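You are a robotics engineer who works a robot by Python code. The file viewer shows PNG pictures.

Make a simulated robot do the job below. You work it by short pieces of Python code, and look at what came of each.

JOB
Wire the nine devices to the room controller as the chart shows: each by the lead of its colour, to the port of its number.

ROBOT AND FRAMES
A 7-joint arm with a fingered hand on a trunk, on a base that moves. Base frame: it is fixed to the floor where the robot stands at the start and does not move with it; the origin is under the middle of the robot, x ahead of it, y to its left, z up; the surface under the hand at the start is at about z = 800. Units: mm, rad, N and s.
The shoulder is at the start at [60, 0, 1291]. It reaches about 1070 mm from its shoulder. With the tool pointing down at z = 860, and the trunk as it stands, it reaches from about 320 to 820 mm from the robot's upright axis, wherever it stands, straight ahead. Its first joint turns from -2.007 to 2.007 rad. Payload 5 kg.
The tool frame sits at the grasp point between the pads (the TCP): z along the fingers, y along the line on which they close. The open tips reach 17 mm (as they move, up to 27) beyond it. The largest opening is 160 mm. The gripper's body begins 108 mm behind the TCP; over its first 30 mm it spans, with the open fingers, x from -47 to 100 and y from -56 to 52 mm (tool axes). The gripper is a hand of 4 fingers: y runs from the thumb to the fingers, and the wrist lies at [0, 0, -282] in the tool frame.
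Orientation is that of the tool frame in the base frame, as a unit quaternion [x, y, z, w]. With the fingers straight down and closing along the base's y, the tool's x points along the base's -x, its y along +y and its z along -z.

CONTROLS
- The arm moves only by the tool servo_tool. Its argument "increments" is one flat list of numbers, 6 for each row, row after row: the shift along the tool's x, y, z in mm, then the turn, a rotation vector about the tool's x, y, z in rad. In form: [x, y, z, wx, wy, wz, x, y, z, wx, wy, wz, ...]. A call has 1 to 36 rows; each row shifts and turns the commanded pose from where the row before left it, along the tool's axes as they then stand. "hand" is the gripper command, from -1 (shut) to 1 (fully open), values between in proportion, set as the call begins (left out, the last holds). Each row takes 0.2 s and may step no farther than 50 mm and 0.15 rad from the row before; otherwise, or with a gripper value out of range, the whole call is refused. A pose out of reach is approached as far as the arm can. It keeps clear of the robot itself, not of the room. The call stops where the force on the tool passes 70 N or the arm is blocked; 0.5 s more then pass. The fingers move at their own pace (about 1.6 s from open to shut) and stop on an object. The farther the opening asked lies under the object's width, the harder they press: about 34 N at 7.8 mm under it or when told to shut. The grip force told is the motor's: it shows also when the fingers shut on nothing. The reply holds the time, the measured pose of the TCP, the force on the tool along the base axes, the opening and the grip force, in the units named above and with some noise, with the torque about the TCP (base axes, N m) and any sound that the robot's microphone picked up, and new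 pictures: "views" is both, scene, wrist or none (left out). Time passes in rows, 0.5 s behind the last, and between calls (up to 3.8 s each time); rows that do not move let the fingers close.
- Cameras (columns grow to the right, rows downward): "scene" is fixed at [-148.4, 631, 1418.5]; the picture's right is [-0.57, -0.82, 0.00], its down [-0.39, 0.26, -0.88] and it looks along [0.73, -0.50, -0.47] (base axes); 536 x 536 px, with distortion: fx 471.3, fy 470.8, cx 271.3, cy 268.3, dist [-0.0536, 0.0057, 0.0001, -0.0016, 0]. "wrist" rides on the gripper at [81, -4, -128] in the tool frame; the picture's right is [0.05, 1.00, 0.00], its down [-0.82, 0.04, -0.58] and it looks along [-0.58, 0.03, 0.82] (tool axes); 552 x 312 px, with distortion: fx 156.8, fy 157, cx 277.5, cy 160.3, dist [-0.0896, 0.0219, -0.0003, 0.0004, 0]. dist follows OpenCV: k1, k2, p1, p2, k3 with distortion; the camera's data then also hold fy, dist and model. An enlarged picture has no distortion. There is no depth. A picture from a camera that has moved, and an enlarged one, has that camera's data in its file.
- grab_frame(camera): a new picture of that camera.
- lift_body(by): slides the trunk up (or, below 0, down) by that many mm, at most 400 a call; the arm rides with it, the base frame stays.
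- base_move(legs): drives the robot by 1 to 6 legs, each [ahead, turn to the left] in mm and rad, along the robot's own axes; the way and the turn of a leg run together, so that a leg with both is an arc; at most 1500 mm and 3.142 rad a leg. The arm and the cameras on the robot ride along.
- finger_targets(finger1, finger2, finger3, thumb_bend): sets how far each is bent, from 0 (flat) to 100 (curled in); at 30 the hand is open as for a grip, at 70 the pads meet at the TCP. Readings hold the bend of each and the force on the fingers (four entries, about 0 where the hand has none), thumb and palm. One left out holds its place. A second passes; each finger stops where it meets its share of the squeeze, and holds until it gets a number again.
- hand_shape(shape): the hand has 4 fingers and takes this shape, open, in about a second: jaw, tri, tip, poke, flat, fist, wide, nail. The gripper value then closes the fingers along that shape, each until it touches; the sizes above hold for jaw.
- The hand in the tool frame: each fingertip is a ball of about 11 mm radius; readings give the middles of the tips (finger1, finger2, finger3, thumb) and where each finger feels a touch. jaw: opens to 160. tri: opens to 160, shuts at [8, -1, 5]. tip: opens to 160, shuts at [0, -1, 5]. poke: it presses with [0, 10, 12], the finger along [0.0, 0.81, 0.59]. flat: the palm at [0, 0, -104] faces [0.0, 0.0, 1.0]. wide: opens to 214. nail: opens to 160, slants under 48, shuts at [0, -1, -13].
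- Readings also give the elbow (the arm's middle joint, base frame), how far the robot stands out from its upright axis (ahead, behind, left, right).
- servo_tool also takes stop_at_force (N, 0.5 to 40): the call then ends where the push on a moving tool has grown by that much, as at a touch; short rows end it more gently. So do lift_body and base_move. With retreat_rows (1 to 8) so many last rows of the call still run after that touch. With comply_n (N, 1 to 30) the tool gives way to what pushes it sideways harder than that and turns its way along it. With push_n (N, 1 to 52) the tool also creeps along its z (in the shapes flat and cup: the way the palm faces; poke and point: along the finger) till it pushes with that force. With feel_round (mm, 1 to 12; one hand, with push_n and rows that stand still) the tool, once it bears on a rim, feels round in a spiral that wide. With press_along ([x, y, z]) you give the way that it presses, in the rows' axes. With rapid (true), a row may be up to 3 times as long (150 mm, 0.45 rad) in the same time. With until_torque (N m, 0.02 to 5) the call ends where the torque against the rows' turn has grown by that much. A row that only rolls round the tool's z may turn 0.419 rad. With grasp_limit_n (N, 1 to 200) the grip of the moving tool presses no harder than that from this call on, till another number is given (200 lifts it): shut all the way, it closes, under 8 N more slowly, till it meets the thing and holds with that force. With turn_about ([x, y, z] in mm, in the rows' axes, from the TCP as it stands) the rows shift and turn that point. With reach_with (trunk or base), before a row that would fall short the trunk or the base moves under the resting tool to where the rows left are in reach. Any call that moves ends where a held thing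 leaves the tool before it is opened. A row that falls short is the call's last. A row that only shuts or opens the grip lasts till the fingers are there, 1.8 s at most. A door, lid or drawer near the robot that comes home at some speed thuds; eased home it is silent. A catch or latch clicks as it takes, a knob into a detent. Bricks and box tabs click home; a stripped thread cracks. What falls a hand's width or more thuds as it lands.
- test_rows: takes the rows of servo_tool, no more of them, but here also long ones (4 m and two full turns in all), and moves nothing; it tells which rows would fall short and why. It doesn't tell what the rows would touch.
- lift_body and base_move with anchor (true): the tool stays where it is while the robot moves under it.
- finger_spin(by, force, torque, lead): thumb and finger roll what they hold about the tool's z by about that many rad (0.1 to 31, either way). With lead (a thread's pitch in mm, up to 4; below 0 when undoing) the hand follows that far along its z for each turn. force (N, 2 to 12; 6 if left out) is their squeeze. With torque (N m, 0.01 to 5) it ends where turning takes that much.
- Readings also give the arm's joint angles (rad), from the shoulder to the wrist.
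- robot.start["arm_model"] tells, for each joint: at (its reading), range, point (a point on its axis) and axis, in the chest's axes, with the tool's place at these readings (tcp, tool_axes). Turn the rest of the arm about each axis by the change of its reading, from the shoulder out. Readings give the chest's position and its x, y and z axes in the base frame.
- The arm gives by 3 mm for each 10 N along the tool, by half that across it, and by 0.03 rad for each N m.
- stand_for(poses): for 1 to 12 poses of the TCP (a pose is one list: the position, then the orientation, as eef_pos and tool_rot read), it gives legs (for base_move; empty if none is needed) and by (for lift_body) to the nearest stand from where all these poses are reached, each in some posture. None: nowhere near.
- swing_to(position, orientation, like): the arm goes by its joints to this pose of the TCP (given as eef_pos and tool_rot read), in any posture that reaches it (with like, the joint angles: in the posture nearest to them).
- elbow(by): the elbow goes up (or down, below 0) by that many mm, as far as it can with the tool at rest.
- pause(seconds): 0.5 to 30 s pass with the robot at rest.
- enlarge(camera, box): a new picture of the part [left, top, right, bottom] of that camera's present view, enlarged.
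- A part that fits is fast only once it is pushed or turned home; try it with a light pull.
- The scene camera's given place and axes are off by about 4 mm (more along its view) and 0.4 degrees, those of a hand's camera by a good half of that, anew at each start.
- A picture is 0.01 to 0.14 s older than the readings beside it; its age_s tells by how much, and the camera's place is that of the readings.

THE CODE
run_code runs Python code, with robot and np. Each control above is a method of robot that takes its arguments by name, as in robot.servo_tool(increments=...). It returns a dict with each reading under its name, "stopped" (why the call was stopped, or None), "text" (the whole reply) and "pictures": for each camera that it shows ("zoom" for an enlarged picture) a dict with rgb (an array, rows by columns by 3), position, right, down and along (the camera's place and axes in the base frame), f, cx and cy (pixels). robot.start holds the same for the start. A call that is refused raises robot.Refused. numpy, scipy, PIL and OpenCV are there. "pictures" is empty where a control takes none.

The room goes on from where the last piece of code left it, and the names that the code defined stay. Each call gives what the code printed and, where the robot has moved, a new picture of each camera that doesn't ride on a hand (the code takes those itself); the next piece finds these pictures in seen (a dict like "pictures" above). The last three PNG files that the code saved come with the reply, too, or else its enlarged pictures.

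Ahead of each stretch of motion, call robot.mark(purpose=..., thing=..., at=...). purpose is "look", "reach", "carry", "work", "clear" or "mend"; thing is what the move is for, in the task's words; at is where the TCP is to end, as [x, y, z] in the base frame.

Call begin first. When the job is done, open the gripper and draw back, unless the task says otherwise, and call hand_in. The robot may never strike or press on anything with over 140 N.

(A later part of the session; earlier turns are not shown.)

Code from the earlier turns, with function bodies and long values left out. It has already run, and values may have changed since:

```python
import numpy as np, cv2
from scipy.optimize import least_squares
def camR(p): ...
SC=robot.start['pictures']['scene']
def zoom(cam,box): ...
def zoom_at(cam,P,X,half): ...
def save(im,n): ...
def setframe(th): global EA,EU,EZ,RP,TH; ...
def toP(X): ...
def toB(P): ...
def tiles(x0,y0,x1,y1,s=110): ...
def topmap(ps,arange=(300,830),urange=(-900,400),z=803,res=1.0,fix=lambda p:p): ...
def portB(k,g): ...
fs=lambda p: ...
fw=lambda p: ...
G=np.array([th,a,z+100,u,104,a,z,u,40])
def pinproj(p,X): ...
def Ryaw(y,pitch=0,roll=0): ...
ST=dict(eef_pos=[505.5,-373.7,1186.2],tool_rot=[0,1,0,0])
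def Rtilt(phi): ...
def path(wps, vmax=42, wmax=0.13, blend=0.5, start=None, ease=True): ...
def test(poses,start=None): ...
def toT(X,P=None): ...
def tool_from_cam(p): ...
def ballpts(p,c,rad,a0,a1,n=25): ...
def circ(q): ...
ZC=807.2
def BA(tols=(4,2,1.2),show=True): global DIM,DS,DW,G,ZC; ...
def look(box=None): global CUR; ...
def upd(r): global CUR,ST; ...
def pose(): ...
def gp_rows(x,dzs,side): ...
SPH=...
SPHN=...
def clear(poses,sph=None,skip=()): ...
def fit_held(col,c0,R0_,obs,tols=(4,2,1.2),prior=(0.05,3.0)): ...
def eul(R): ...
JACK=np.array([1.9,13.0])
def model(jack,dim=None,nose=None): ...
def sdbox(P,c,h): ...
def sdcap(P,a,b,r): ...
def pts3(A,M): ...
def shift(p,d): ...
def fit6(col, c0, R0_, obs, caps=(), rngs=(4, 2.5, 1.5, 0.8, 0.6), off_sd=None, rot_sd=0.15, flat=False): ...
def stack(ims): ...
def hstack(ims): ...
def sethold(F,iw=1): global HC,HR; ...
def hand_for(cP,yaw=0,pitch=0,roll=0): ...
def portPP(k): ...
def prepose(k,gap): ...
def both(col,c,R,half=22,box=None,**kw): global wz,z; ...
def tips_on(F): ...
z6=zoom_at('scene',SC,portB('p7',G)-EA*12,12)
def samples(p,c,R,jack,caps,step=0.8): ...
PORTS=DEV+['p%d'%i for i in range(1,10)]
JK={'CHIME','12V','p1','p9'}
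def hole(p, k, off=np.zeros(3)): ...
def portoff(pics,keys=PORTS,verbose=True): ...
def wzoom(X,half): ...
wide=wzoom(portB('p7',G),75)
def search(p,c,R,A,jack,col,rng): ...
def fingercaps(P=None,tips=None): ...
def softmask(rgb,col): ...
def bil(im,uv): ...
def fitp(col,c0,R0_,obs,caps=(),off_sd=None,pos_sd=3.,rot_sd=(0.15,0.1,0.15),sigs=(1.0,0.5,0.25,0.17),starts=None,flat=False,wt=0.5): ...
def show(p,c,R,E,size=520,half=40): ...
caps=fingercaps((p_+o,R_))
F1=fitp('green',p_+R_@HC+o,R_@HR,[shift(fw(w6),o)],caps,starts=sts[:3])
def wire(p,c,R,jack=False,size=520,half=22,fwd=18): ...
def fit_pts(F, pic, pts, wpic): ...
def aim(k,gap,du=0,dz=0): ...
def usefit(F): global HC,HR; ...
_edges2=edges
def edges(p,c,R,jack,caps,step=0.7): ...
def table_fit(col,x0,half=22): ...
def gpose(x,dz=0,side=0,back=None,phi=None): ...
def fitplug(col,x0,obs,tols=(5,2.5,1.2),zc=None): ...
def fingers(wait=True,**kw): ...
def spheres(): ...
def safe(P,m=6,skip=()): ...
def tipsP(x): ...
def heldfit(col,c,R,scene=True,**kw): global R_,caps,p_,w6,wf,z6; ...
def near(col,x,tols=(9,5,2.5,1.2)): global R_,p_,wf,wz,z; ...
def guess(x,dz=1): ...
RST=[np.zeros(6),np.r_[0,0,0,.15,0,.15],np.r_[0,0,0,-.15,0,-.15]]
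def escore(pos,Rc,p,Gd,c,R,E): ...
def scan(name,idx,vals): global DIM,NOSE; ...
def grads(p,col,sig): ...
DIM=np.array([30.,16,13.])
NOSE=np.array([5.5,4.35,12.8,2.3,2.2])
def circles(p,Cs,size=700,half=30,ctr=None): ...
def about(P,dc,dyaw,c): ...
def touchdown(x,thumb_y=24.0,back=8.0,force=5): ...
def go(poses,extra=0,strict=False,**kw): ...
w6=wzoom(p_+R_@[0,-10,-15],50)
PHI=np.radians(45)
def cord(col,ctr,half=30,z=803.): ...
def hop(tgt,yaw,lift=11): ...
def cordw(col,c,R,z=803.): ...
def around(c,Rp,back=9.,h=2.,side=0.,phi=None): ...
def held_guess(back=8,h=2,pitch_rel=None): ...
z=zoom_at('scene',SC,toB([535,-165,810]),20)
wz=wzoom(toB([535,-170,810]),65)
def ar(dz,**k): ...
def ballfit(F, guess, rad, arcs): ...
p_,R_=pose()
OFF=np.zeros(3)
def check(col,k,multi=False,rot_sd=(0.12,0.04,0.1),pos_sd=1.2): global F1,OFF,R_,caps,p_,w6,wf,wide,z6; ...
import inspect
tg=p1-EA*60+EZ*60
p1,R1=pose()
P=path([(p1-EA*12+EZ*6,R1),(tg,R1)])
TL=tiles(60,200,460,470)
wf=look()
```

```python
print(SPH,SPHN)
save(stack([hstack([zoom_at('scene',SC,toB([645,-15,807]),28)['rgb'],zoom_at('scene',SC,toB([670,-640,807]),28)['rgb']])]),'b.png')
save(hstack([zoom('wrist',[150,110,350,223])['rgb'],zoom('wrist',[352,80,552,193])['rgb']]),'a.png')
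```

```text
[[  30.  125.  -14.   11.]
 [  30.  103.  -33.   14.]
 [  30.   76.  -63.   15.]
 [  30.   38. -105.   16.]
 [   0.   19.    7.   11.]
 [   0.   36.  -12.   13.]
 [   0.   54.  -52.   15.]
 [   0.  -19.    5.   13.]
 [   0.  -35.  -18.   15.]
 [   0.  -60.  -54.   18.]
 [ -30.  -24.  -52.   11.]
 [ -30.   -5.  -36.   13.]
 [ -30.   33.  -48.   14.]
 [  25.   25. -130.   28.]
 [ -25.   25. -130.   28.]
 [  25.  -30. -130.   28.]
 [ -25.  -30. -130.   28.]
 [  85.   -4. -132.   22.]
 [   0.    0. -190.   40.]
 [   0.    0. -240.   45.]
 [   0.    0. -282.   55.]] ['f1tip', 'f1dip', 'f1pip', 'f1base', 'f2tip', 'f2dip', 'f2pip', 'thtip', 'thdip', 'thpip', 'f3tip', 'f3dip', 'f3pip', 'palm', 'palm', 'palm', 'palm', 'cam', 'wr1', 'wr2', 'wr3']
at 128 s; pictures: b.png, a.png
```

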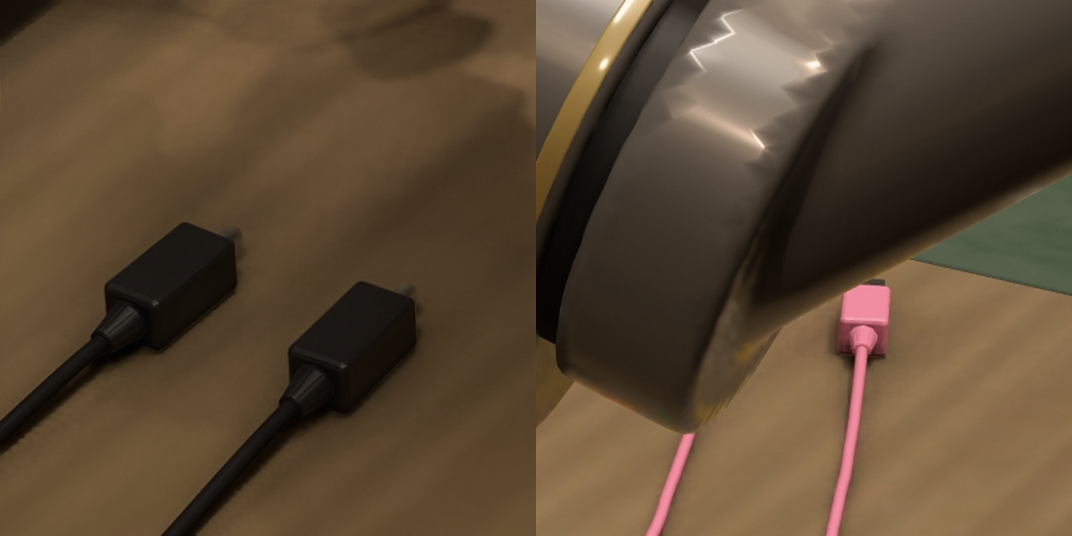

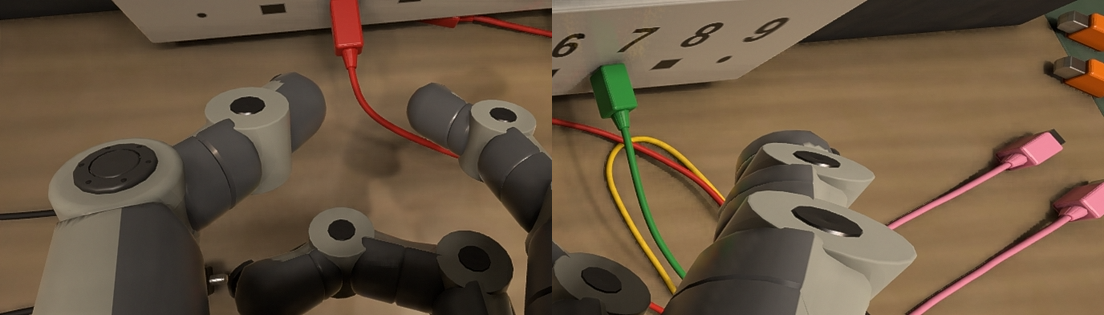

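```python
xb1,i1=table_fit('black',(668,-15,-1.57),half=20); xb2,i2=table_fit('black',(622,-17,-1.57),half=20)
save(hstack([i1,i2]),'a.png')
p1,R1=pose()
g1=gpose(xb1,dz=22,side=3)
P=path([(p1+EU*50+EZ*5-EA*10,Ryaw(-0.7)@Rtilt(PHI)),g1])
safe(P); test(P)
```

```text
black [664.23  -6.74  -1.57] n [390] rms 0.33
black [615.85  -9.67  -1.55] n [395] rms 0.37
{'panel': (18.6, 'thpip', 12), 'table': (21.9, 'thtip', 12)}
13 every row is in reach
fingertips at the last pose, as now bent (base frame): [[493.0, 230.0, 874.0], [578.0, 276.0, 837.0], [601.0, 356.0, 857.0], [627.0, 300.0, 838.0]]
at 128 s; pictures: scene, a.png
```

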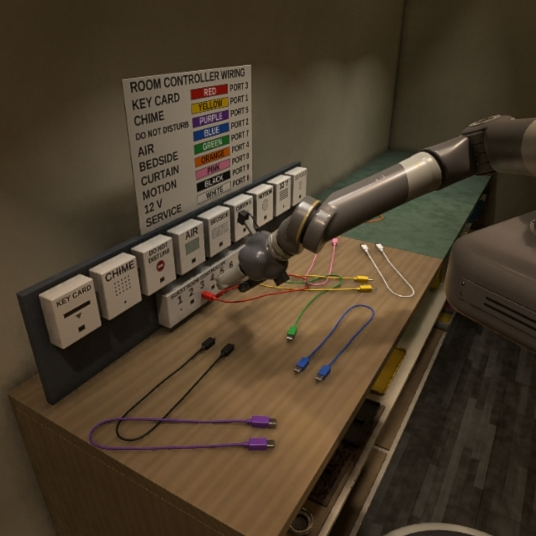

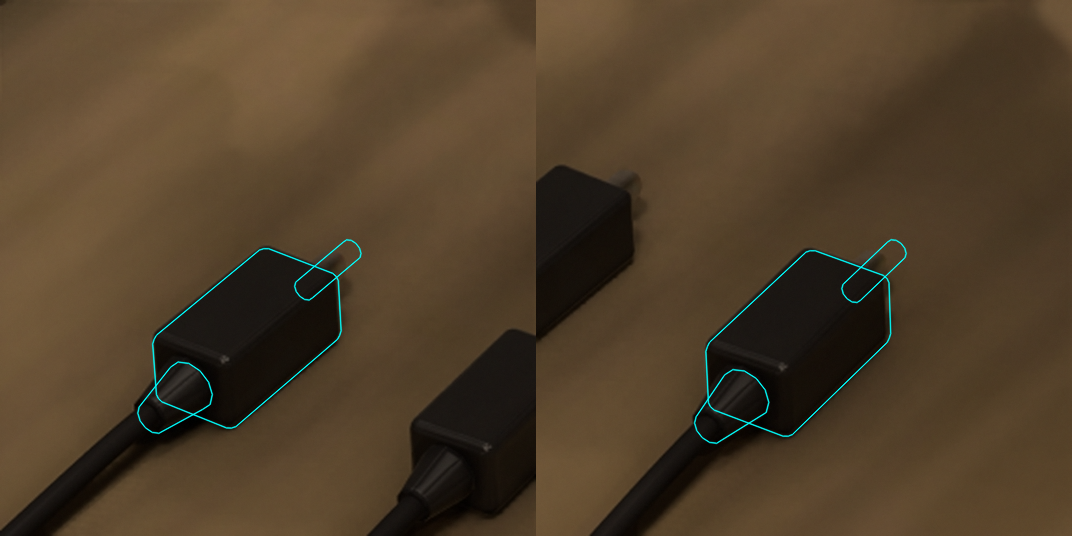

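```python
robot.mark(purpose='reach',thing='black lead plug',at=list(gpose(xb1)[0]))
fingers(finger2=64.5,thumb_bend=64)
p1,R1=pose()
g1=gpose(xb1,dz=20,side=1)
P=path([(p1+EU*50+EZ*0-EA*10,Ryaw(-0.7)@Rtilt(PHI)),g1])
go(safe(P))
xb1n=near('black',xb1)
def gam(im,g=0.55): return (255*(im/255.)**g).astype(np.uint8)
save(hstack([gam(wz['rgb']),gam(z['rgb'])]),'b.png')
```

```text
t 129.4 stop None P [ 672.71 -113.33  913.59] F [-0.48 -0.32 -0.2 ] w 140.8 g 0.0 bend [0.0, 64.0, 100.0, 64.0] ff [0.0, 0.0, 0.0, 0.1, 0.0, 0.0]
  tips [[30.5, 125.8, -16.0], [0.1, 22.9, 6.4], [-30.0, -25.3, -53.0], [-0.3, -25.3, 3.8]] q [0.75, 1.731, 1.157, 2.091, 0.682, -1.267, 0.262] elb [ 225.16 -364.77 1218.4 ] ch [0.3, -1.0, 1295.5]
   {'mean force': [0.11, 0.17, -0.21], 'stops so far': '1, the hardest at 76 N'}
{'panel': (20.6, 'thpip', 12), 'table': (19.9, 'thtip', 12)}
t 132.5 stop None P [663.86   8.15 837.22] F [-0.23  0.22  0.  ] w 140.5 g 0.0 bend [0.0, 64.0, 100.0, 64.0] ff [0.0, 0.0, 0.1, 0.0, 0.0, 0.1]
  tips [[30.5, 125.8, -16.0], [0.1, 22.9, 6.4], [-30.0, -25.3, -53.0], [-0.3, -25.3, 3.8]] q [-0.218, 1.897, 1.382, 1.105, 1.85, -2.456, 1.89] elb [ 418.38  -69.44 1166.9 ] ch [0.3, -0.8, 1295.1]
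   {"joints allow a turn about the tool's z of": [1.222, -1.047], 'stops so far': '1, the hardest at 76 N'}
black [663.15  -5.99  -1.63] n [296] rms 0.36
tips in plug frame: finger [ -8.46 -22.7   24.93] thumb [-12.93  25.33  26.48]
at 132 s; pictures: scene, a.png, b.png
```

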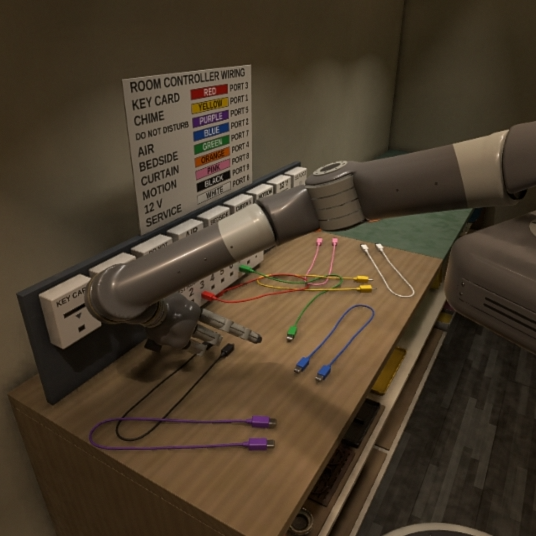

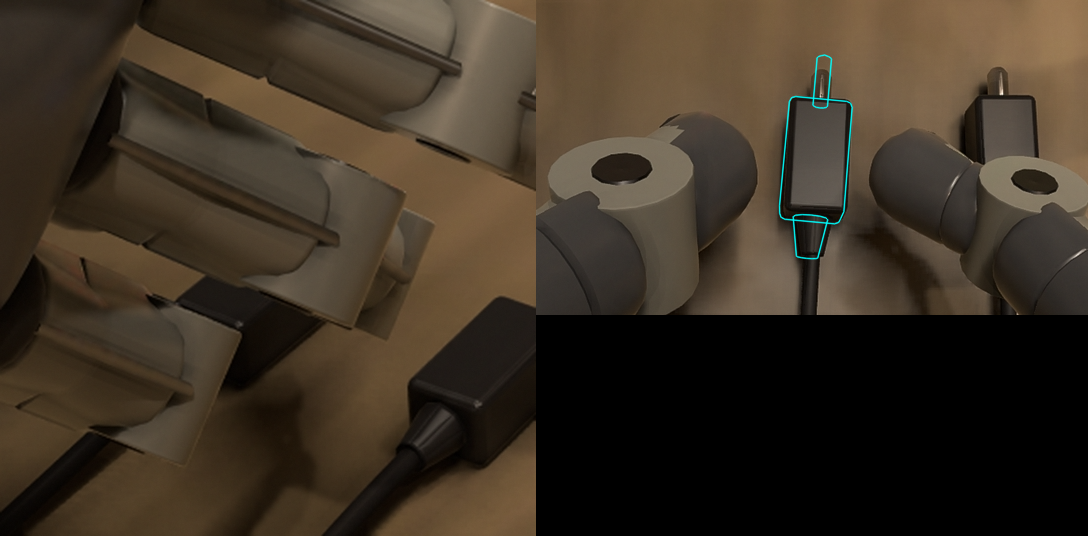

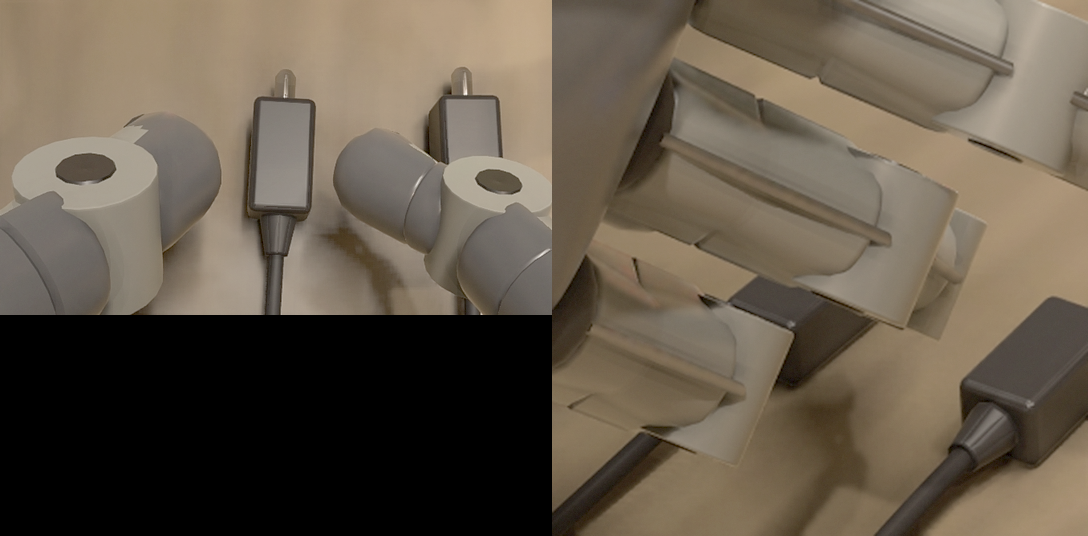

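```python
print(JACK,JK)
im=wz['rgb'].astype(int)
for nm,(x,y) in dict(top=(283,150),bevel=(255,150),side=(250,190),table=(235,100),shadow=(350,240),shadow2=(243,190),nose=(285,85),boot=(278,235),finger=(190,170)).items(): print(nm,im[y-1:y+2,x-1:x+2].reshape(-1,3).mean(0))
print(robot.start['arm_model'])
w2=wzoom(toB([xb1n[0],xb1n[1]-12,ZC]),24); save(cv2.resize(gam(w2['rgb']),None,fx=2,fy=2),'a.png')
```

```text
[ 1.9 13. ] {'p9', '12V', 'CHIME', 'p1'}
top [86.44 79.11 72.22]
bevel [25.   20.67 16.56]
side [25.78 20.22 15.44]
table [113.33  90.67  65.11]
shadow [30.56 19.33  7.56]
shadow2 [51.11 40.56 29.89]
nose [106.78  91.33  76.  ]
boot [58.11 52.22 46.56]
finger [60.89 55.22 50.33]
{'at': [0.88349, 0.49445, 0.2515, 1.56853, -0.49323, 1.29032, -2.53055], 'range': [[-1.95477, 1.95477], [-0.31416, 2.70526], [-2.56563, 2.56563], [0.03491, 2.56563], [-2.86234, 2.86234], [-2.86234, 2.86234], [-3.00197, 3.00197]], 'point': [[59.9, 0.1, -99.9], [59.9, 0.1, 0.1], [94.9, -42.5, 102.2], [205.4, -161.6, 322.5], [309.6, -239.2, 299.7], [505.8, -373.4, 177.4], [505.8, -373.4, 107.4]], 'axis': [[0.0, -0.0001, -1.0], [0.7729, 0.6345, 0.0], [0.3011, -0.3667, 0.8803], [0.6096, 0.7838, 0.1181], [0.734, -0.5019, -0.4576], [0.7093, 0.4967, -0.5002], [0.0001, -0.0001, -1.0]], 'slides': [False, False, False, False, False, False, False], 'tcp': [505.8, -373.4, -104.3], 'tool_axes': [[-1.0, 0.0001, -0.0001], [0.0001, 1.0, -0.0001], [0.0001, -0.0001, -1.0]]}
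at 132 s; pictures: a.png
```

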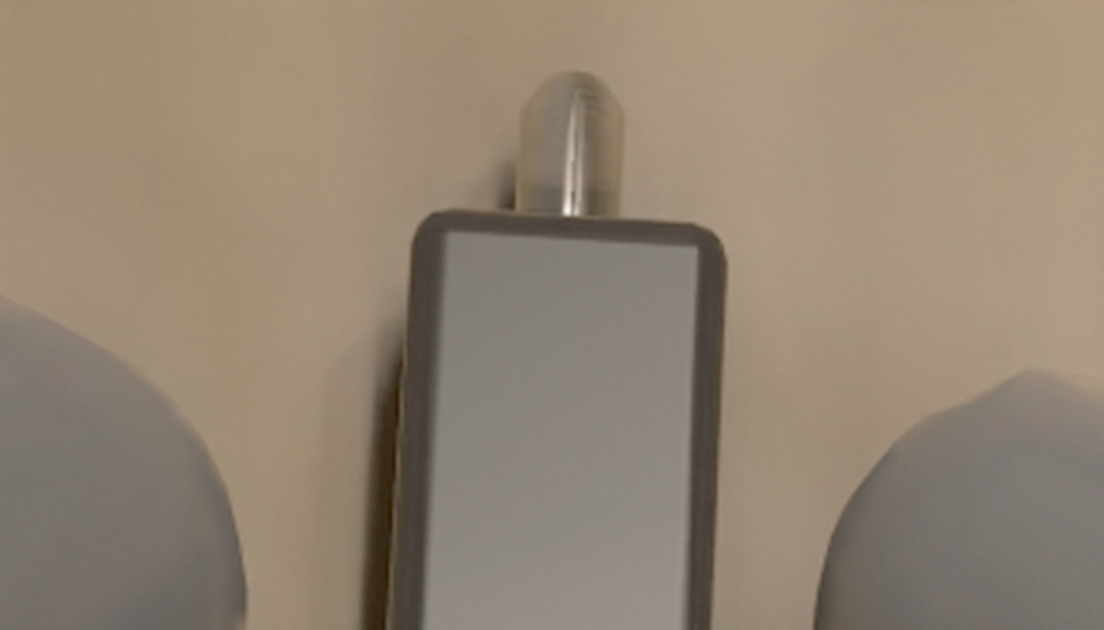

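```python
NOSE0=NOSE.copy()
def setcol(col):
    global JACK,COL
    COL=col; NOSE[:]=NOSE0
    if col=='black': JACK=np.array([2.75,10.]); NOSE[2]=10.
    if col=='yellow': JACK=np.array([1.9,13.]); NOSE[2]=13.
setcol('black')
def near2(col,x,d=1.5):
    global wf,wz,p_,R_,FN
    wf=look(); p_,R_=pose(); c=toB([x[0],x[1],ZC]); R=Ryaw(x[2]); wz=wzoom(c,50)
    st=[np.zeros(6)]+[np.r_[R[:,i]*s*d,0,0,0] for i in(0,1) for s in(-1,1)]+[np.r_[0,0,0,0,0,s] for s in(-.06,.06)]
    FN=fitp(col,c,R,[fw(wz)],fingercaps(),starts=st,flat=True,sigs=(1.5,1.0,0.5,0.25,0.17))
    cP=toP(FN['c']); xx=np.array([cP[0],cP[1],np.radians(eul(FN['R'])[0])]); c=FN['c']; R=Ryaw(xx[2])
    print(col,xx,cP[2],FN['n'],FN['q'],'tips in plug frame: finger',(p_+R_@ST['fingertips'][1]-c)@R,'thumb',(p_+R_@ST['fingertips'][3]-c)@R)
    save(FN['ims'][0],'a.png'); return xx
xb1n=near2('black',[663.2,-6,-1.58])
```

```text
black [662.62  -6.25  -1.59] 807.7853638109726 [155] [0.73] tips in plug frame: finger [ -9.51 -21.87  24.97] thumb [-12.32  26.29  26.53]
at 132 s; pictures: a.png
```

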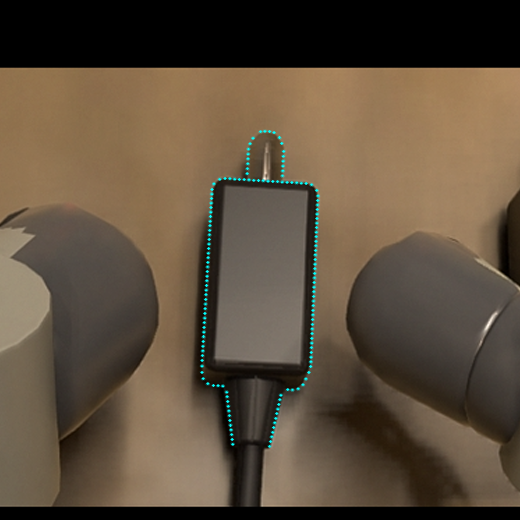

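```python
touchdown(xb1n,thumb_y=25,back=8,force=4)
xb1n=near2('black',xb1n)
fingers(finger2=69.5,thumb_bend=69.5)
F=heldfit('black',guess(xb1n),Ryaw(xb1n[2]),scene=False,starts=RST)
```

```text
t 134.8 stop stopped in row 7: the force on the tool changed by as much as was asked; the commanded pose now lies on the row's line, as far along as the tool got P [663.34   4.42 817.69] F [-0.51  0.79  2.7 ] w 140.7 g 1.8 bend [0.0, 64.0, 100.0, 64.0] ff [0.0, 0.0, 0.0, 0.0, 2.7, 0.0]
  tips [[30.5, 125.8, -16.0], [0.1, 22.9, 6.4], [-30.0, -25.3, -53.0], [-0.3, -25.3, 3.8]] q [-0.232, 1.922, 1.374, 1.059, 1.799, -2.398, 1.852] elb [ 415.59  -62.93 1155.5 ] ch [-0.0, -0.4, 1294.2]
   {'touch': [None, None, None, [-7.9, -28.2, 19.5]], "joints allow a turn about the tool's z of": [1.222, -0.873], 'stops so far': '1, the hardest at 76 N', 'stopped in row 7': "the force on the tool changed by as much as was asked; the commanded pose now lies on the row's line, as far along as the tool got"}
black [662.86  -7.18  -1.59] 807.7504067954186 [156] [0.74] tips in plug frame: finger [ -6.93 -22.64   5.44] thumb [-9.23 25.55  7.08]
t 137.4 stop None P [663.35   4.67 819.61] F [-0.43  0.97  5.5 ] w 132.6 g 11.8 bend [0.0, 66.0, 100.0, 70.0] ff [0.0, 9.5, 0.1, 0.0, 14.3, 0.0]
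  tips [[30.5, 125.8, -16.0], [-0.2, 17.2, 7.5], [-30.0, -25.3, -53.0], [-0.4, -16.0, 6.2]] q [-0.232, 1.92, 1.375, 1.059, 1.801, -2.402, 1.854] elb [ 415.59  -62.93 1155.5 ] ch [-0.1, -0.5, 1294.2]
   {'mean force': [-0.55, 0.78, 5.45], 'touch': [None, [-0.3, 9.3, 8.5], None, [-3.4, -8.8, 11.2]], 'stops so far': '1, the hardest at 76 N'}
plug [662.9   -5.33 815.42] ypr [-90.88   3.13  -3.69] off [0. 0. 0.] [122] [0.67]
tips in plug frame: finger [ -4.79 -16.76  -2.68] thumb [-5.83 16.32  0.32]
at 137 s; pictures: scene, a.png
```

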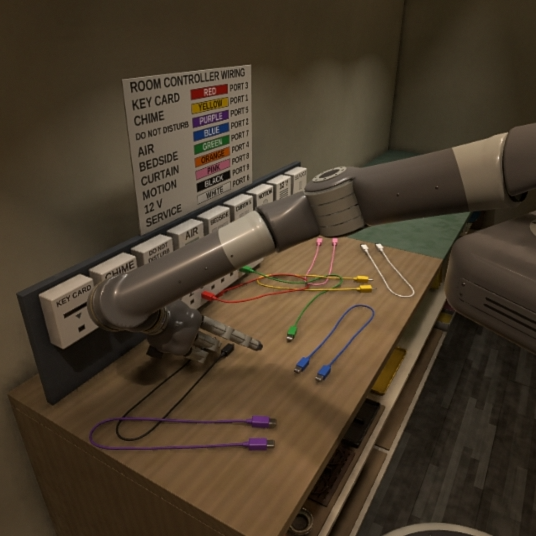

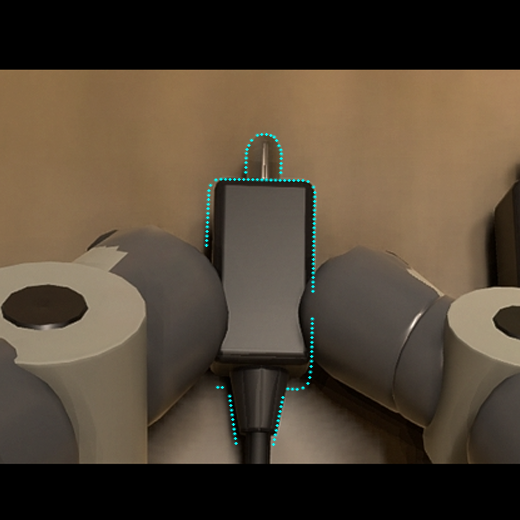

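```python
xb1n=near2('black',xb1n,d=0.7)
p1,R1=pose(); HC=(toB([xb1n[0],xb1n[1],ZC])-p1)@R1; HR=R1.T@Ryaw(xb1n[2])
tg=prepose('p9',9)
W1=[(p1+EZ*4,R1),(p1+EZ*10,R1)]
P=W1+path([hand_for([655,-50,848],-1.35),hand_for([640,-200,860],-0.7),hand_for([665,-345,856],-0.1),tg],start=W1[-1]) if 'start' in inspect.signature(path).parameters else None
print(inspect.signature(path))
safe(P); test(P)
```

```text
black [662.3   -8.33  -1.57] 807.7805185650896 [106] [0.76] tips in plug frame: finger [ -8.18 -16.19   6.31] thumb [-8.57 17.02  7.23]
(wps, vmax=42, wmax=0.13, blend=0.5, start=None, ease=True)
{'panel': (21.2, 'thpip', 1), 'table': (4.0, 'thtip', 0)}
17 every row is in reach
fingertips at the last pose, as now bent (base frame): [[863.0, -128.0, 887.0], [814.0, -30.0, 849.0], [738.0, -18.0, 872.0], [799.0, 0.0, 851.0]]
at 137 s; pictures: scene, a.png
```

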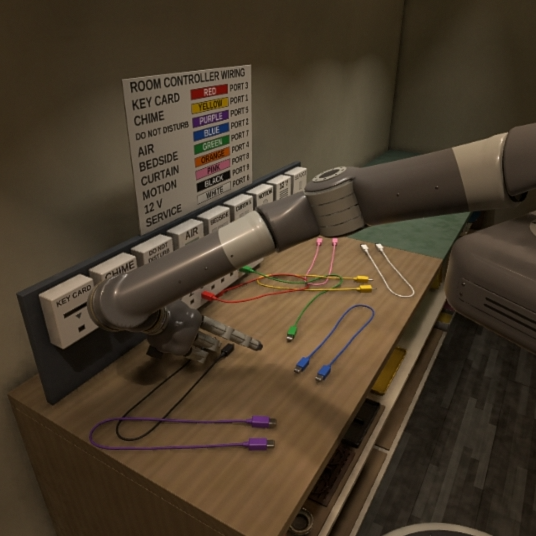

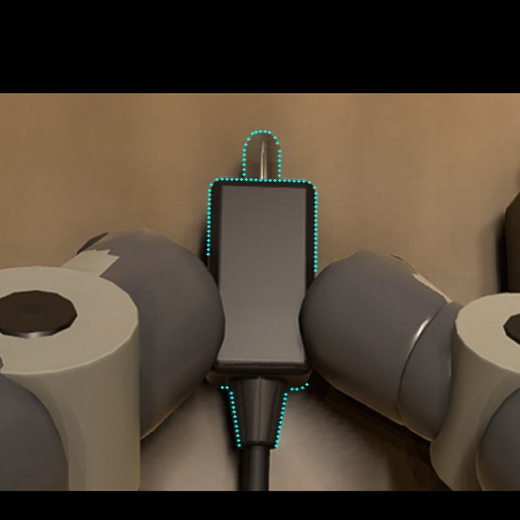

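```python
robot.mark(purpose='carry',thing='black lead plug to controller port 9',at=list(tg[0]))
go(P)
check('black','p9',multi=True,rot_sd=(0.15,0.15,0.15),pos_sd=2)
save(hstack([gam(wide['rgb']),gam(z6['rgb'])]),'b.png')
```

```text
t 141.3 stop None P [ 716.86 -359.25  854.96] F [ 0.72 -0.34 -0.6 ] w 133.2 g 7.8 bend [0.0, 66.0, 100.0, 70.0] ff [0.0, 8.2, 0.0, 0.0, 8.0, 0.1]
  tips [[30.5, 125.8, -16.0], [-0.2, 17.2, 7.5], [-30.0, -25.3, -53.0], [0.2, -17.6, 7.3]] q [0.737, 1.431, 0.798, 1.529, 0.599, -0.178, -0.12] elb [ 225.57 -374.47 1318.3 ] ch [-0.6, -0.4, 1291.5]
   {'touch': [None, [-0.2, 8.9, 8.6], None, [-2.1, -7.1, 8.3]], "joints allow a turn about the tool's z of": [2.269, -6.283], 'stops so far': '1, the hardest at 76 N'}
holes [('p8', np.float64(1.0))] off [0.79 0.89 0.54] res [-0. -0.]
ypr [-2.27  2.48 -4.53] [105] [0.99] tip [-7.66 -2.81 -2.35]  predicted [-7.38 -1.78 -2.2 ] [0.02 0.42 0.02]
tips in plug frame: finger [ -7.48 -16.83   3.94] thumb [-8.05 17.81  7.24]
at 141 s; pictures: scene, a.png, b.png
```

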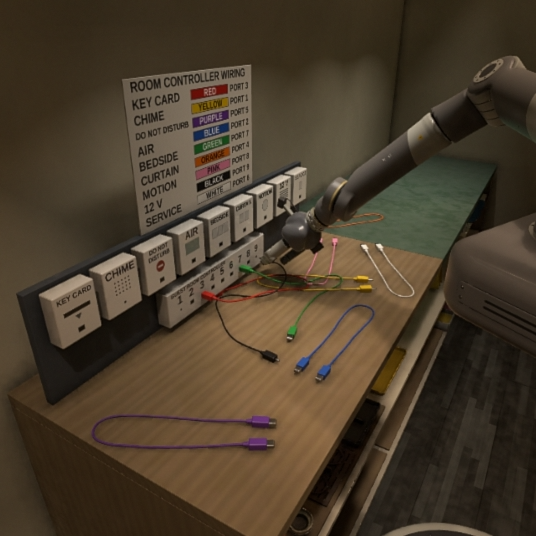

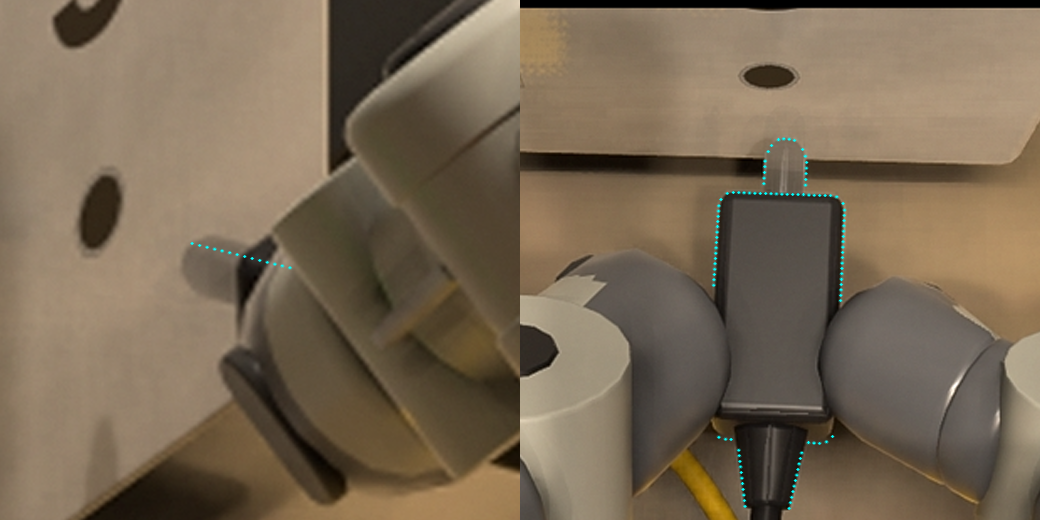

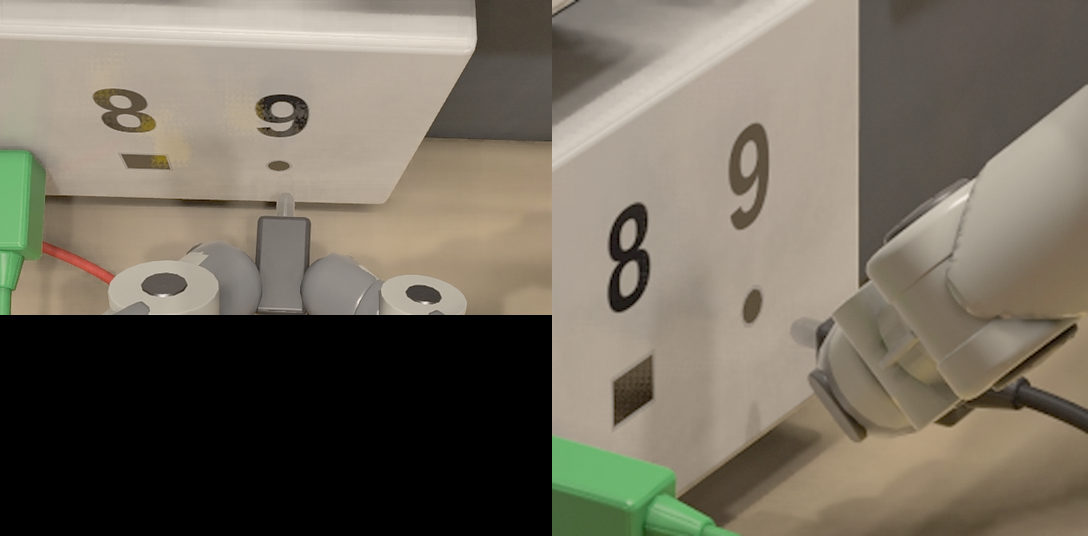

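```python
src=inspect.getsource(hole).replace("hw,hh=(2.3,2.3) if k in JK else (6,5)","hw,hh=(3.1,3.1) if k in('p9','12V') else (2.3,2.3) if k in JK else (6,5)")
HOLESRC=src; exec(src)
def sceneoff(k):
    zs=fs(zoom_at('scene',SC,portB(k,G),44)); O=[(kk,h) for kk in PORTS if np.linalg.norm(portB(kk,G)-portB(k,G))<125 for h in[hole(zs,kk)] if h is not None and 0.8<h[1]<1.25]
    if not O: return None
    def f(o): return np.concatenate([(pinproj(shift(zs,o),portB(kk,G)[None])[0]-h[0])*np.linalg.norm(portB(kk,G)-zs['position'])/zs['f']/0.12 for kk,h in O]+[o/2])
    s=least_squares(f,np.zeros(3),loss='soft_l1'); print('scene holes',[(kk,round(float(h[1]),2)) for kk,h in O],'off',toP(s.x)); return s.x
SOFF={}
def check(col,k,multi=False,rot_sd=(0.12,0.06,0.1),pos_sd=1.2,scene=True):
    global p_,R_,wf,wide,w6,z6,OFF,F1,caps
    wf=look(); p_,R_=pose(); wide=wzoom(portB(k,G),75 if k[0]=='p' else 130); OFF,n=portoff([fw(wide)],keys=PORTS)
    w6=wzoom(p_+R_@HC+EA*6,56); z6=zoom_at('scene',SC,portB(k,G)-EA*14,13); caps=fingercaps((p_+OFF,R_))
    if k not in SOFF:
        o=sceneoff(k)
        if o is not None: SOFF[k]=o
    so=SOFF.get(k,np.zeros(3)); zs=shift(fs(z6),so); obs=[shift(fw(w6),OFF)]+([zs] if scene else [])
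    st=[np.zeros(6),np.r_[0,0,0,.08,0,0],np.r_[0,0,0,-.08,0,0],np.r_[0,0,-1.5,0,0,0],np.r_[0,0,-1,0,.06,0],np.r_[0,0,0,0,-.06,0],np.r_[R_@HR[:,0]*1.2,0,0,0],np.r_[-R_@HR[:,0]*1.2,0,0,0]]
    F1=fitp(col,p_+R_@HC+OFF,R_@HR,obs,caps,starts=st if multi else None,pos_sd=pos_sd,rot_sd=rot_sd)
    jack=col in('yellow','black'); tl=DIM[0]/2+NOSE[2]
    print('ypr',eul(F1['R']),F1['n'],F1['q'],'tip',toP(F1['c']+F1['R'][:,0]*tl)-portPP(k),' predicted',toP(p_+OFF+R_@(HC+HR[:,0]*tl))-portPP(k),eul(R_@HR))
    F1['offs']=np.array([OFF,OFF]); tips_on(F1); c,R=F1['c'],F1['R']
    es=edges(zs,c,R,jack,caps)
    i1=show(zs,c+R[:,0]*12,R,(es[0]-[12,0,0],),half=24) if len(es[0])>5 else wire(zs,c,R,jack)
    save(hstack([i1,show(obs[0],c+R[:,0]*4,R,(F1['E'][0][0]-[4,0,0],),half=34)]),'a.png')
check('black','p9',multi=True,rot_sd=(0.15,0.1,0.15),pos_sd=2)
```

```text
holes [('p8', np.float64(1.0)), ('p9', np.float64(1.15))] off [ 1.11  1.04 -0.1 ] res [ 0.01 -0.01 -0.01  0.  ]
scene holes [('CURT', 1.04), ('MOT', 1.05), ('p6', 1.0), ('p8', 0.99), ('p9', 1.18)] off [ 0.21 -0.24 -0.07]
ypr [-2.22  2.4  -2.9 ] [106, 0] [1.03, 0] tip [-7.46 -2.61 -2.57]  predicted [-7.07 -1.63 -2.84] [0.02 0.42 0.02]
tips in plug frame: finger [ -7.35 -16.71   4.04] thumb [-7.89 18.01  6.36]
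at 141 s; pictures: a.png
```

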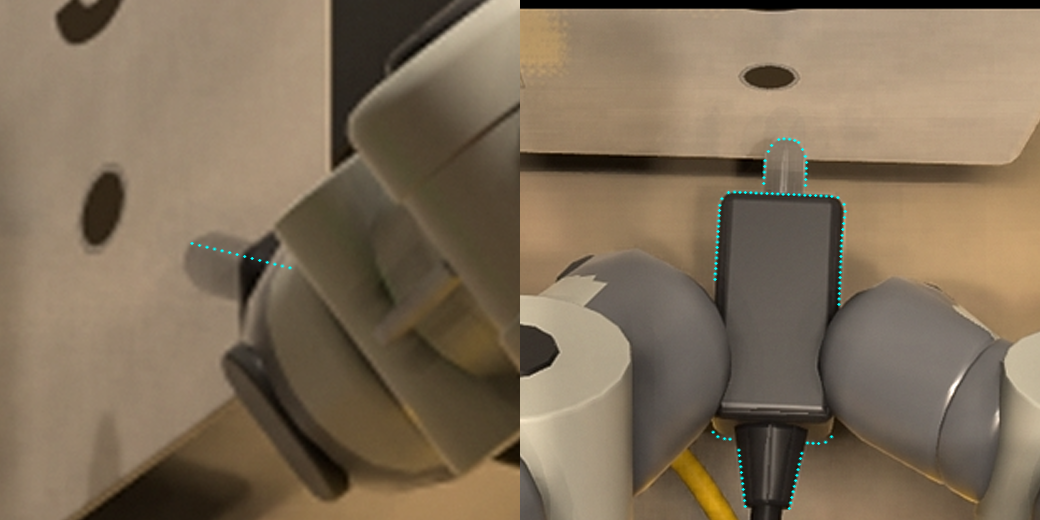

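```python
_edges3=edges
def edges(p,c,R,jack,caps,step=0.7):
    if 'caps' in p:
        X,T_,K=_edges3(p,c,R,jack,p['caps'],step*0.6); keep=(K>=2); return X[keep],T_[keep],K[keep]
    return _edges3(p,c,R,jack,caps,step)
def check(col,k,multi=False,rot_sd=(0.12,0.06,0.1),pos_sd=1.2,scene=True):
    global p_,R_,wf,wide,w6,z6,OFF,F1,caps
    wf=look(); p_,R_=pose(); wide=wzoom(portB(k,G),75 if k[0]=='p' else 130); OFF,n=portoff([fw(wide)],keys=PORTS)
    w6=wzoom(p_+R_@HC+EA*6,56); z6=zoom_at('scene',SC,portB(k,G)-EA*14,13); caps=fingercaps((p_+OFF,R_))
    if k not in SOFF:
        o=sceneoff(k)
        if o is not None: SOFF[k]=o
    so=SOFF.get(k,np.zeros(3)); zs=dict(shift(fs(z6),so)); t=p_+OFF+R_@ST['fingertips'][3]; td=t+R_@[0,-17,-18]
    zs['caps']=[(t,t+[0,0,.1],13.),(t,td,11.5),(td,td+R_@[0,-20,-35],14.)]
    obs=[shift(fw(w6),OFF)]+([zs] if scene else [])
    st=[np.zeros(6),np.r_[0,0,0,.08,0,0],np.r_[0,0,0,-.08,0,0],np.r_[0,0,-1.5,0,0,0],np.r_[0,0,-1,0,.06,0],np.r_[0,0,0,0,-.06,0],np.r_[R_@HR[:,0]*1.2,0,0,0],np.r_[-R_@HR[:,0]*1.2,0,0,0]]
    F1=fitp(col,p_+R_@HC+OFF,R_@HR,obs,caps,starts=st if multi else None,pos_sd=pos_sd,rot_sd=rot_sd)
    jack=col in('yellow','black'); tl=DIM[0]/2+NOSE[2]
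    print('ypr',eul(F1['R']),F1['n'],F1['q'],'tip',toP(F1['c']+F1['R'][:,0]*tl)-portPP(k),' predicted',toP(p_+OFF+R_@(HC+HR[:,0]*tl))-portPP(k),eul(R_@HR))
    F1['offs']=np.array([OFF,OFF]); tips_on(F1); c,R=F1['c'],F1['R']
    es=edges(zs,c,R,jack,caps)
    i1=show(zs,c+R[:,0]*12,R,(es[0]-[12,0,0],),half=24) if len(es[0])>5 else wire(zs,c,R,jack)
    save(hstack([i1,show(obs[0],c+R[:,0]*4,R,(F1['E'][0][0]-[4,0,0],),half=34)]),'a.png')
check('black','p9',multi=True,rot_sd=(0.15,0.1,0.15),pos_sd=2)
```

```text
holes [('p8', np.float64(1.0)), ('p9', np.float64(1.15))] off [ 1.1   1.03 -0.09] res [ 0.01 -0.   -0.01  0.  ]
ypr [-2.26  2.93 -4.46] [106, 25] [0.89, 0.33] tip [-7.05 -2.68 -3.96]  predicted [-7.07 -1.63 -2.83] [0.02 0.42 0.02]
tips in plug frame: finger [ -7.87 -16.86   4.66] thumb [-8.44 17.78  7.92]
at 141 s; pictures: a.png
```

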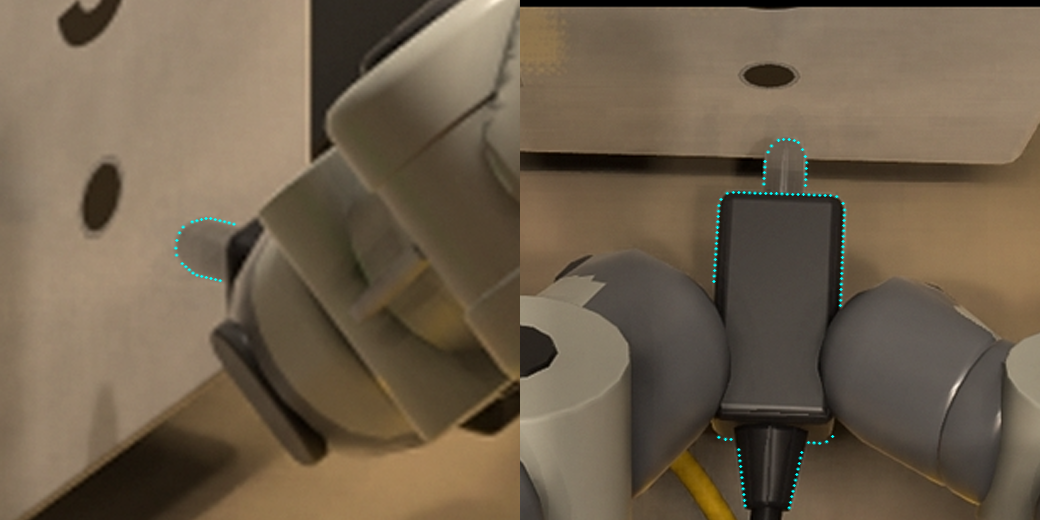

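```python
usefit(F1)
P=[aim('p9',5.5,du=-0.8,dz=-1.2),aim('p9',3.2),aim('p9',2)]
go(P,stop_at_force=4)
check('black','p9')
```

```text
t 142.4 stop None P [ 721.81 -358.49  856.58] F [-1.7  -0.08 -0.1 ] w 133.2 g 8.3 bend [0.0, 66.0, 100.0, 70.0] ff [0.1, 8.2, 0.0, 0.1, 7.9, 0.0]
  tips [[30.5, 125.8, -16.0], [-0.2, 17.2, 7.5], [-30.0, -25.3, -53.0], [0.2, -17.6, 7.3]] q [0.773, 1.477, 0.824, 1.478, 0.536, -0.042, -0.164] elb [ 215.61 -382.71 1299.7 ] ch [-0.4, -0.3, 1291.4]
   {'touch': [None, [0.4, 9.6, 8.3], None, [-2.2, -7.1, 7.8]], "joints allow a turn about the tool's z of": [3.491, -6.283], 'stops so far': '1, the hardest at 76 N'}
holes [('p8', np.float64(1.0)), ('p9', np.float64(1.47))] off [1.02 0.06 0.38] res [-0.    0.2   0.   -0.26]
ypr [0.41 1.05 0.93] [106, 26] [0.75, 0.48] tip [-1.4  -0.22 -0.63]  predicted [-1.51 -0.46  0.06] [ 0.1   0.02 -0.03]
tips in plug frame: finger [ -8.17 -16.84   5.04] thumb [-8.6  17.86  7.71]
at 142 s; pictures: scene, a.png
```

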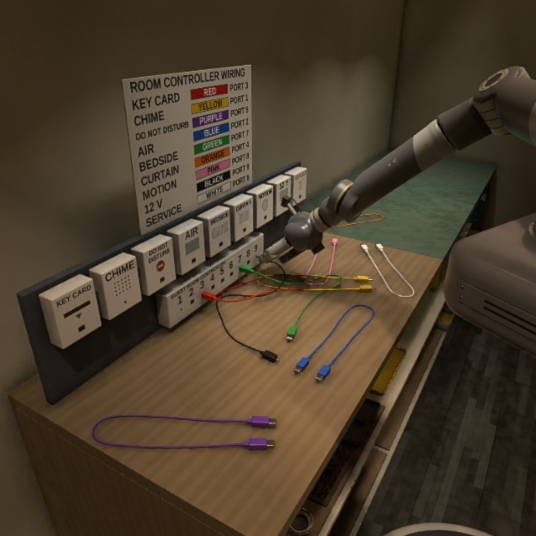

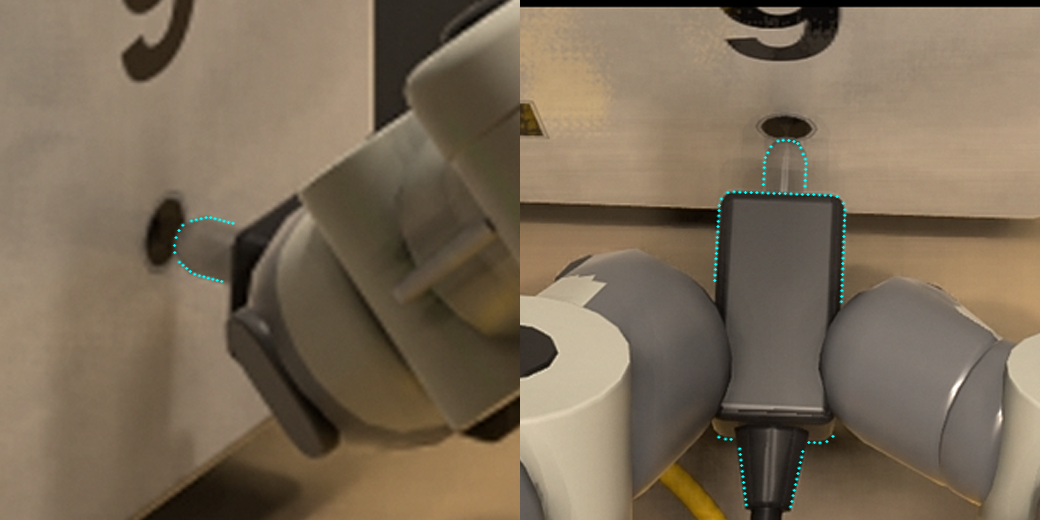

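```python
exec(HOLESRC.replace("(3.1,3.1)","(3.35,3.35)").replace("not 0.6<a/area<1.6","not 0.75<a/area<1.25"))
usefit(F1)
robot.mark(purpose='work',thing='black lead plug into controller port 9',at=list(aim('p9',-10)[0]))
go([aim('p9',g) for g in (0.5,-1.5,-3.5,-5.5,-7.5,-9.5,-11.5,-13,-14.5)],stop_at_force=12)
check('black','p9')
```

```text
t 144.6 stop None P [ 734.17 -357.87  856.76] F [-8.05 -0.19  1.9 ] w 133.3 g 9.7 bend [0.0, 67.0, 100.0, 70.0] ff [0.0, 10.6, 0.0, 0.0, 9.6, 0.0]
  tips [[30.5, 125.8, -16.0], [0.3, 15.1, 6.7], [-30.0, -25.3, -53.0], [0.2, -17.6, 7.3]] q [0.763, 1.501, 0.846, 1.457, 0.531, -0.073, -0.164] elb [ 217.77 -377.65 1295.2 ] ch [-1.1, -0.6, 1291.5]
   {'touch': [None, [-0.7, 8.0, 8.1], None, [-3.2, -8.0, 8.6]], "joints allow a turn about the tool's z of": [2.618, -6.283], 'heard': 'snap', 'stops so far': '1, the hardest at 76 N'}
holes [('p8', np.float64(0.97))] off [0.92 0.32 0.49] res [-0. -0.]
ypr [-0.3  -0.12 -4.38] [77, 0] [0.83, 0] tip [ 8.3  -0.15  1.28]  predicted [11.05  0.11  0.28] [-0.12  0.12 -0.06]
tips in plug frame: finger [ -5.65 -14.99   4.09] thumb [-5.88 17.46  8.18]
at 145 s; pictures: scene, a.png
```

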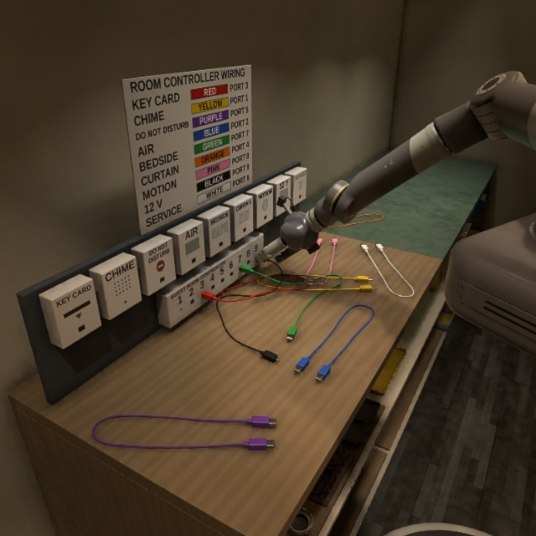

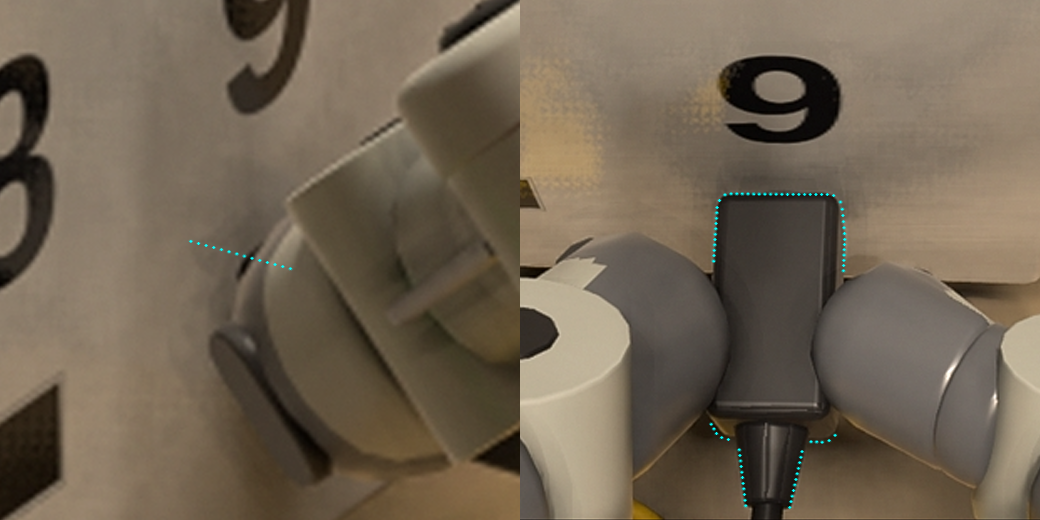

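```python
def seat(col,k):
    # depth of a plug that sits in port k: only depth and roll are free
    global wf,w6
    wf=look(); p_,R_=pose(); wide=wzoom(portB(k,G),75 if k[0]=='p' else 130); o,n=portoff([fw(wide)],keys=PORTS,verbose=False)
    c=portB(k,G)-EA*DIM[0]/2; w6=wzoom(c-o,46); p=shift(fw(w6),o); caps=fingercaps((p_+o,R_)); jack=col in('yellow','black'); Gd=grads(p,col,1.2); out=[]
    for ro in ([0] if not jack else np.arange(-.14,.15,.02)):
        R=Ryaw(0,0,ro); E=_edges2(p,c,R,jack,caps); k_=E[2]<2; E=tuple(e[k_] for e in E)
        for g in np.arange(-1,8,0.2): out.append((escore(p['position'],camR(p),p,Gd,c-EA*g,R,E).sum(),g,ro,len(E[0])))
    b=max(out); print('seat: gap %.1f roll %.1f score %.2f holes %d'%(b[1],np.degrees(b[2]),b[0]/b[3],n)); R=Ryaw(0,0,b[2]); E=_edges2(p,c,R,jack,caps)
    return show(p,c-EA*b[1],R,(E[0][E[2]<2],),half=32)
im=seat('black','p9')
w2=wzoom(portB('p9',G)-OFF,30); save(hstack([im,gam(w2['rgb'])]),'a.png')
```

```text
seat: gap 1.0 roll -4.6 score 0.81 holes 1
at 145 s; pictures: a.png
```

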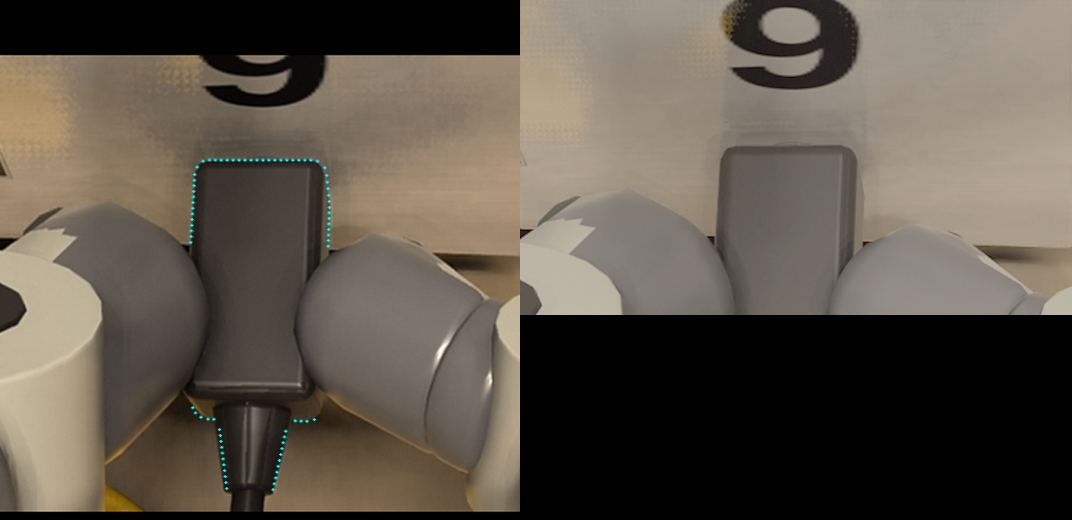

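```python
p1,R1=pose()
go([(p1+EA*d,R1) for d in (1.2,2.4)],extra=1,stop_at_force=10)
im=seat('black','p9')
w2=wzoom(portB('p9',G)-OFF,30); save(hstack([im,gam(w2['rgb'])]),'a.png')
```

```text
t 145.4 stop None P [ 735.31 -358.36  857.26] F [-10.49   0.74   1.7 ] w 133.4 g 10.2 bend [0.0, 67.0, 100.0, 70.0] ff [0.0, 10.5, 0.0, 0.0, 10.4, 0.1]
  tips [[30.5, 125.8, -16.0], [0.3, 15.1, 6.7], [-30.0, -25.3, -53.0], [0.2, -17.6, 7.3]] q [0.757, 1.499, 0.845, 1.45, 0.532, -0.07, -0.162] elb [ 219.4  -378.64 1292.5 ] ch [-3.4, -1.0, 1292.0]
   {'touch': [None, [-0.7, 8.2, 7.7], None, [-3.2, -8.1, 8.5]], "joints allow a turn about the tool's z of": [2.618, -6.283], 'stops so far': '1, the hardest at 76 N'}
seat: gap -0.0 roll -3.4 score 0.62 holes 1
at 145 s; pictures: scene, a.png
```

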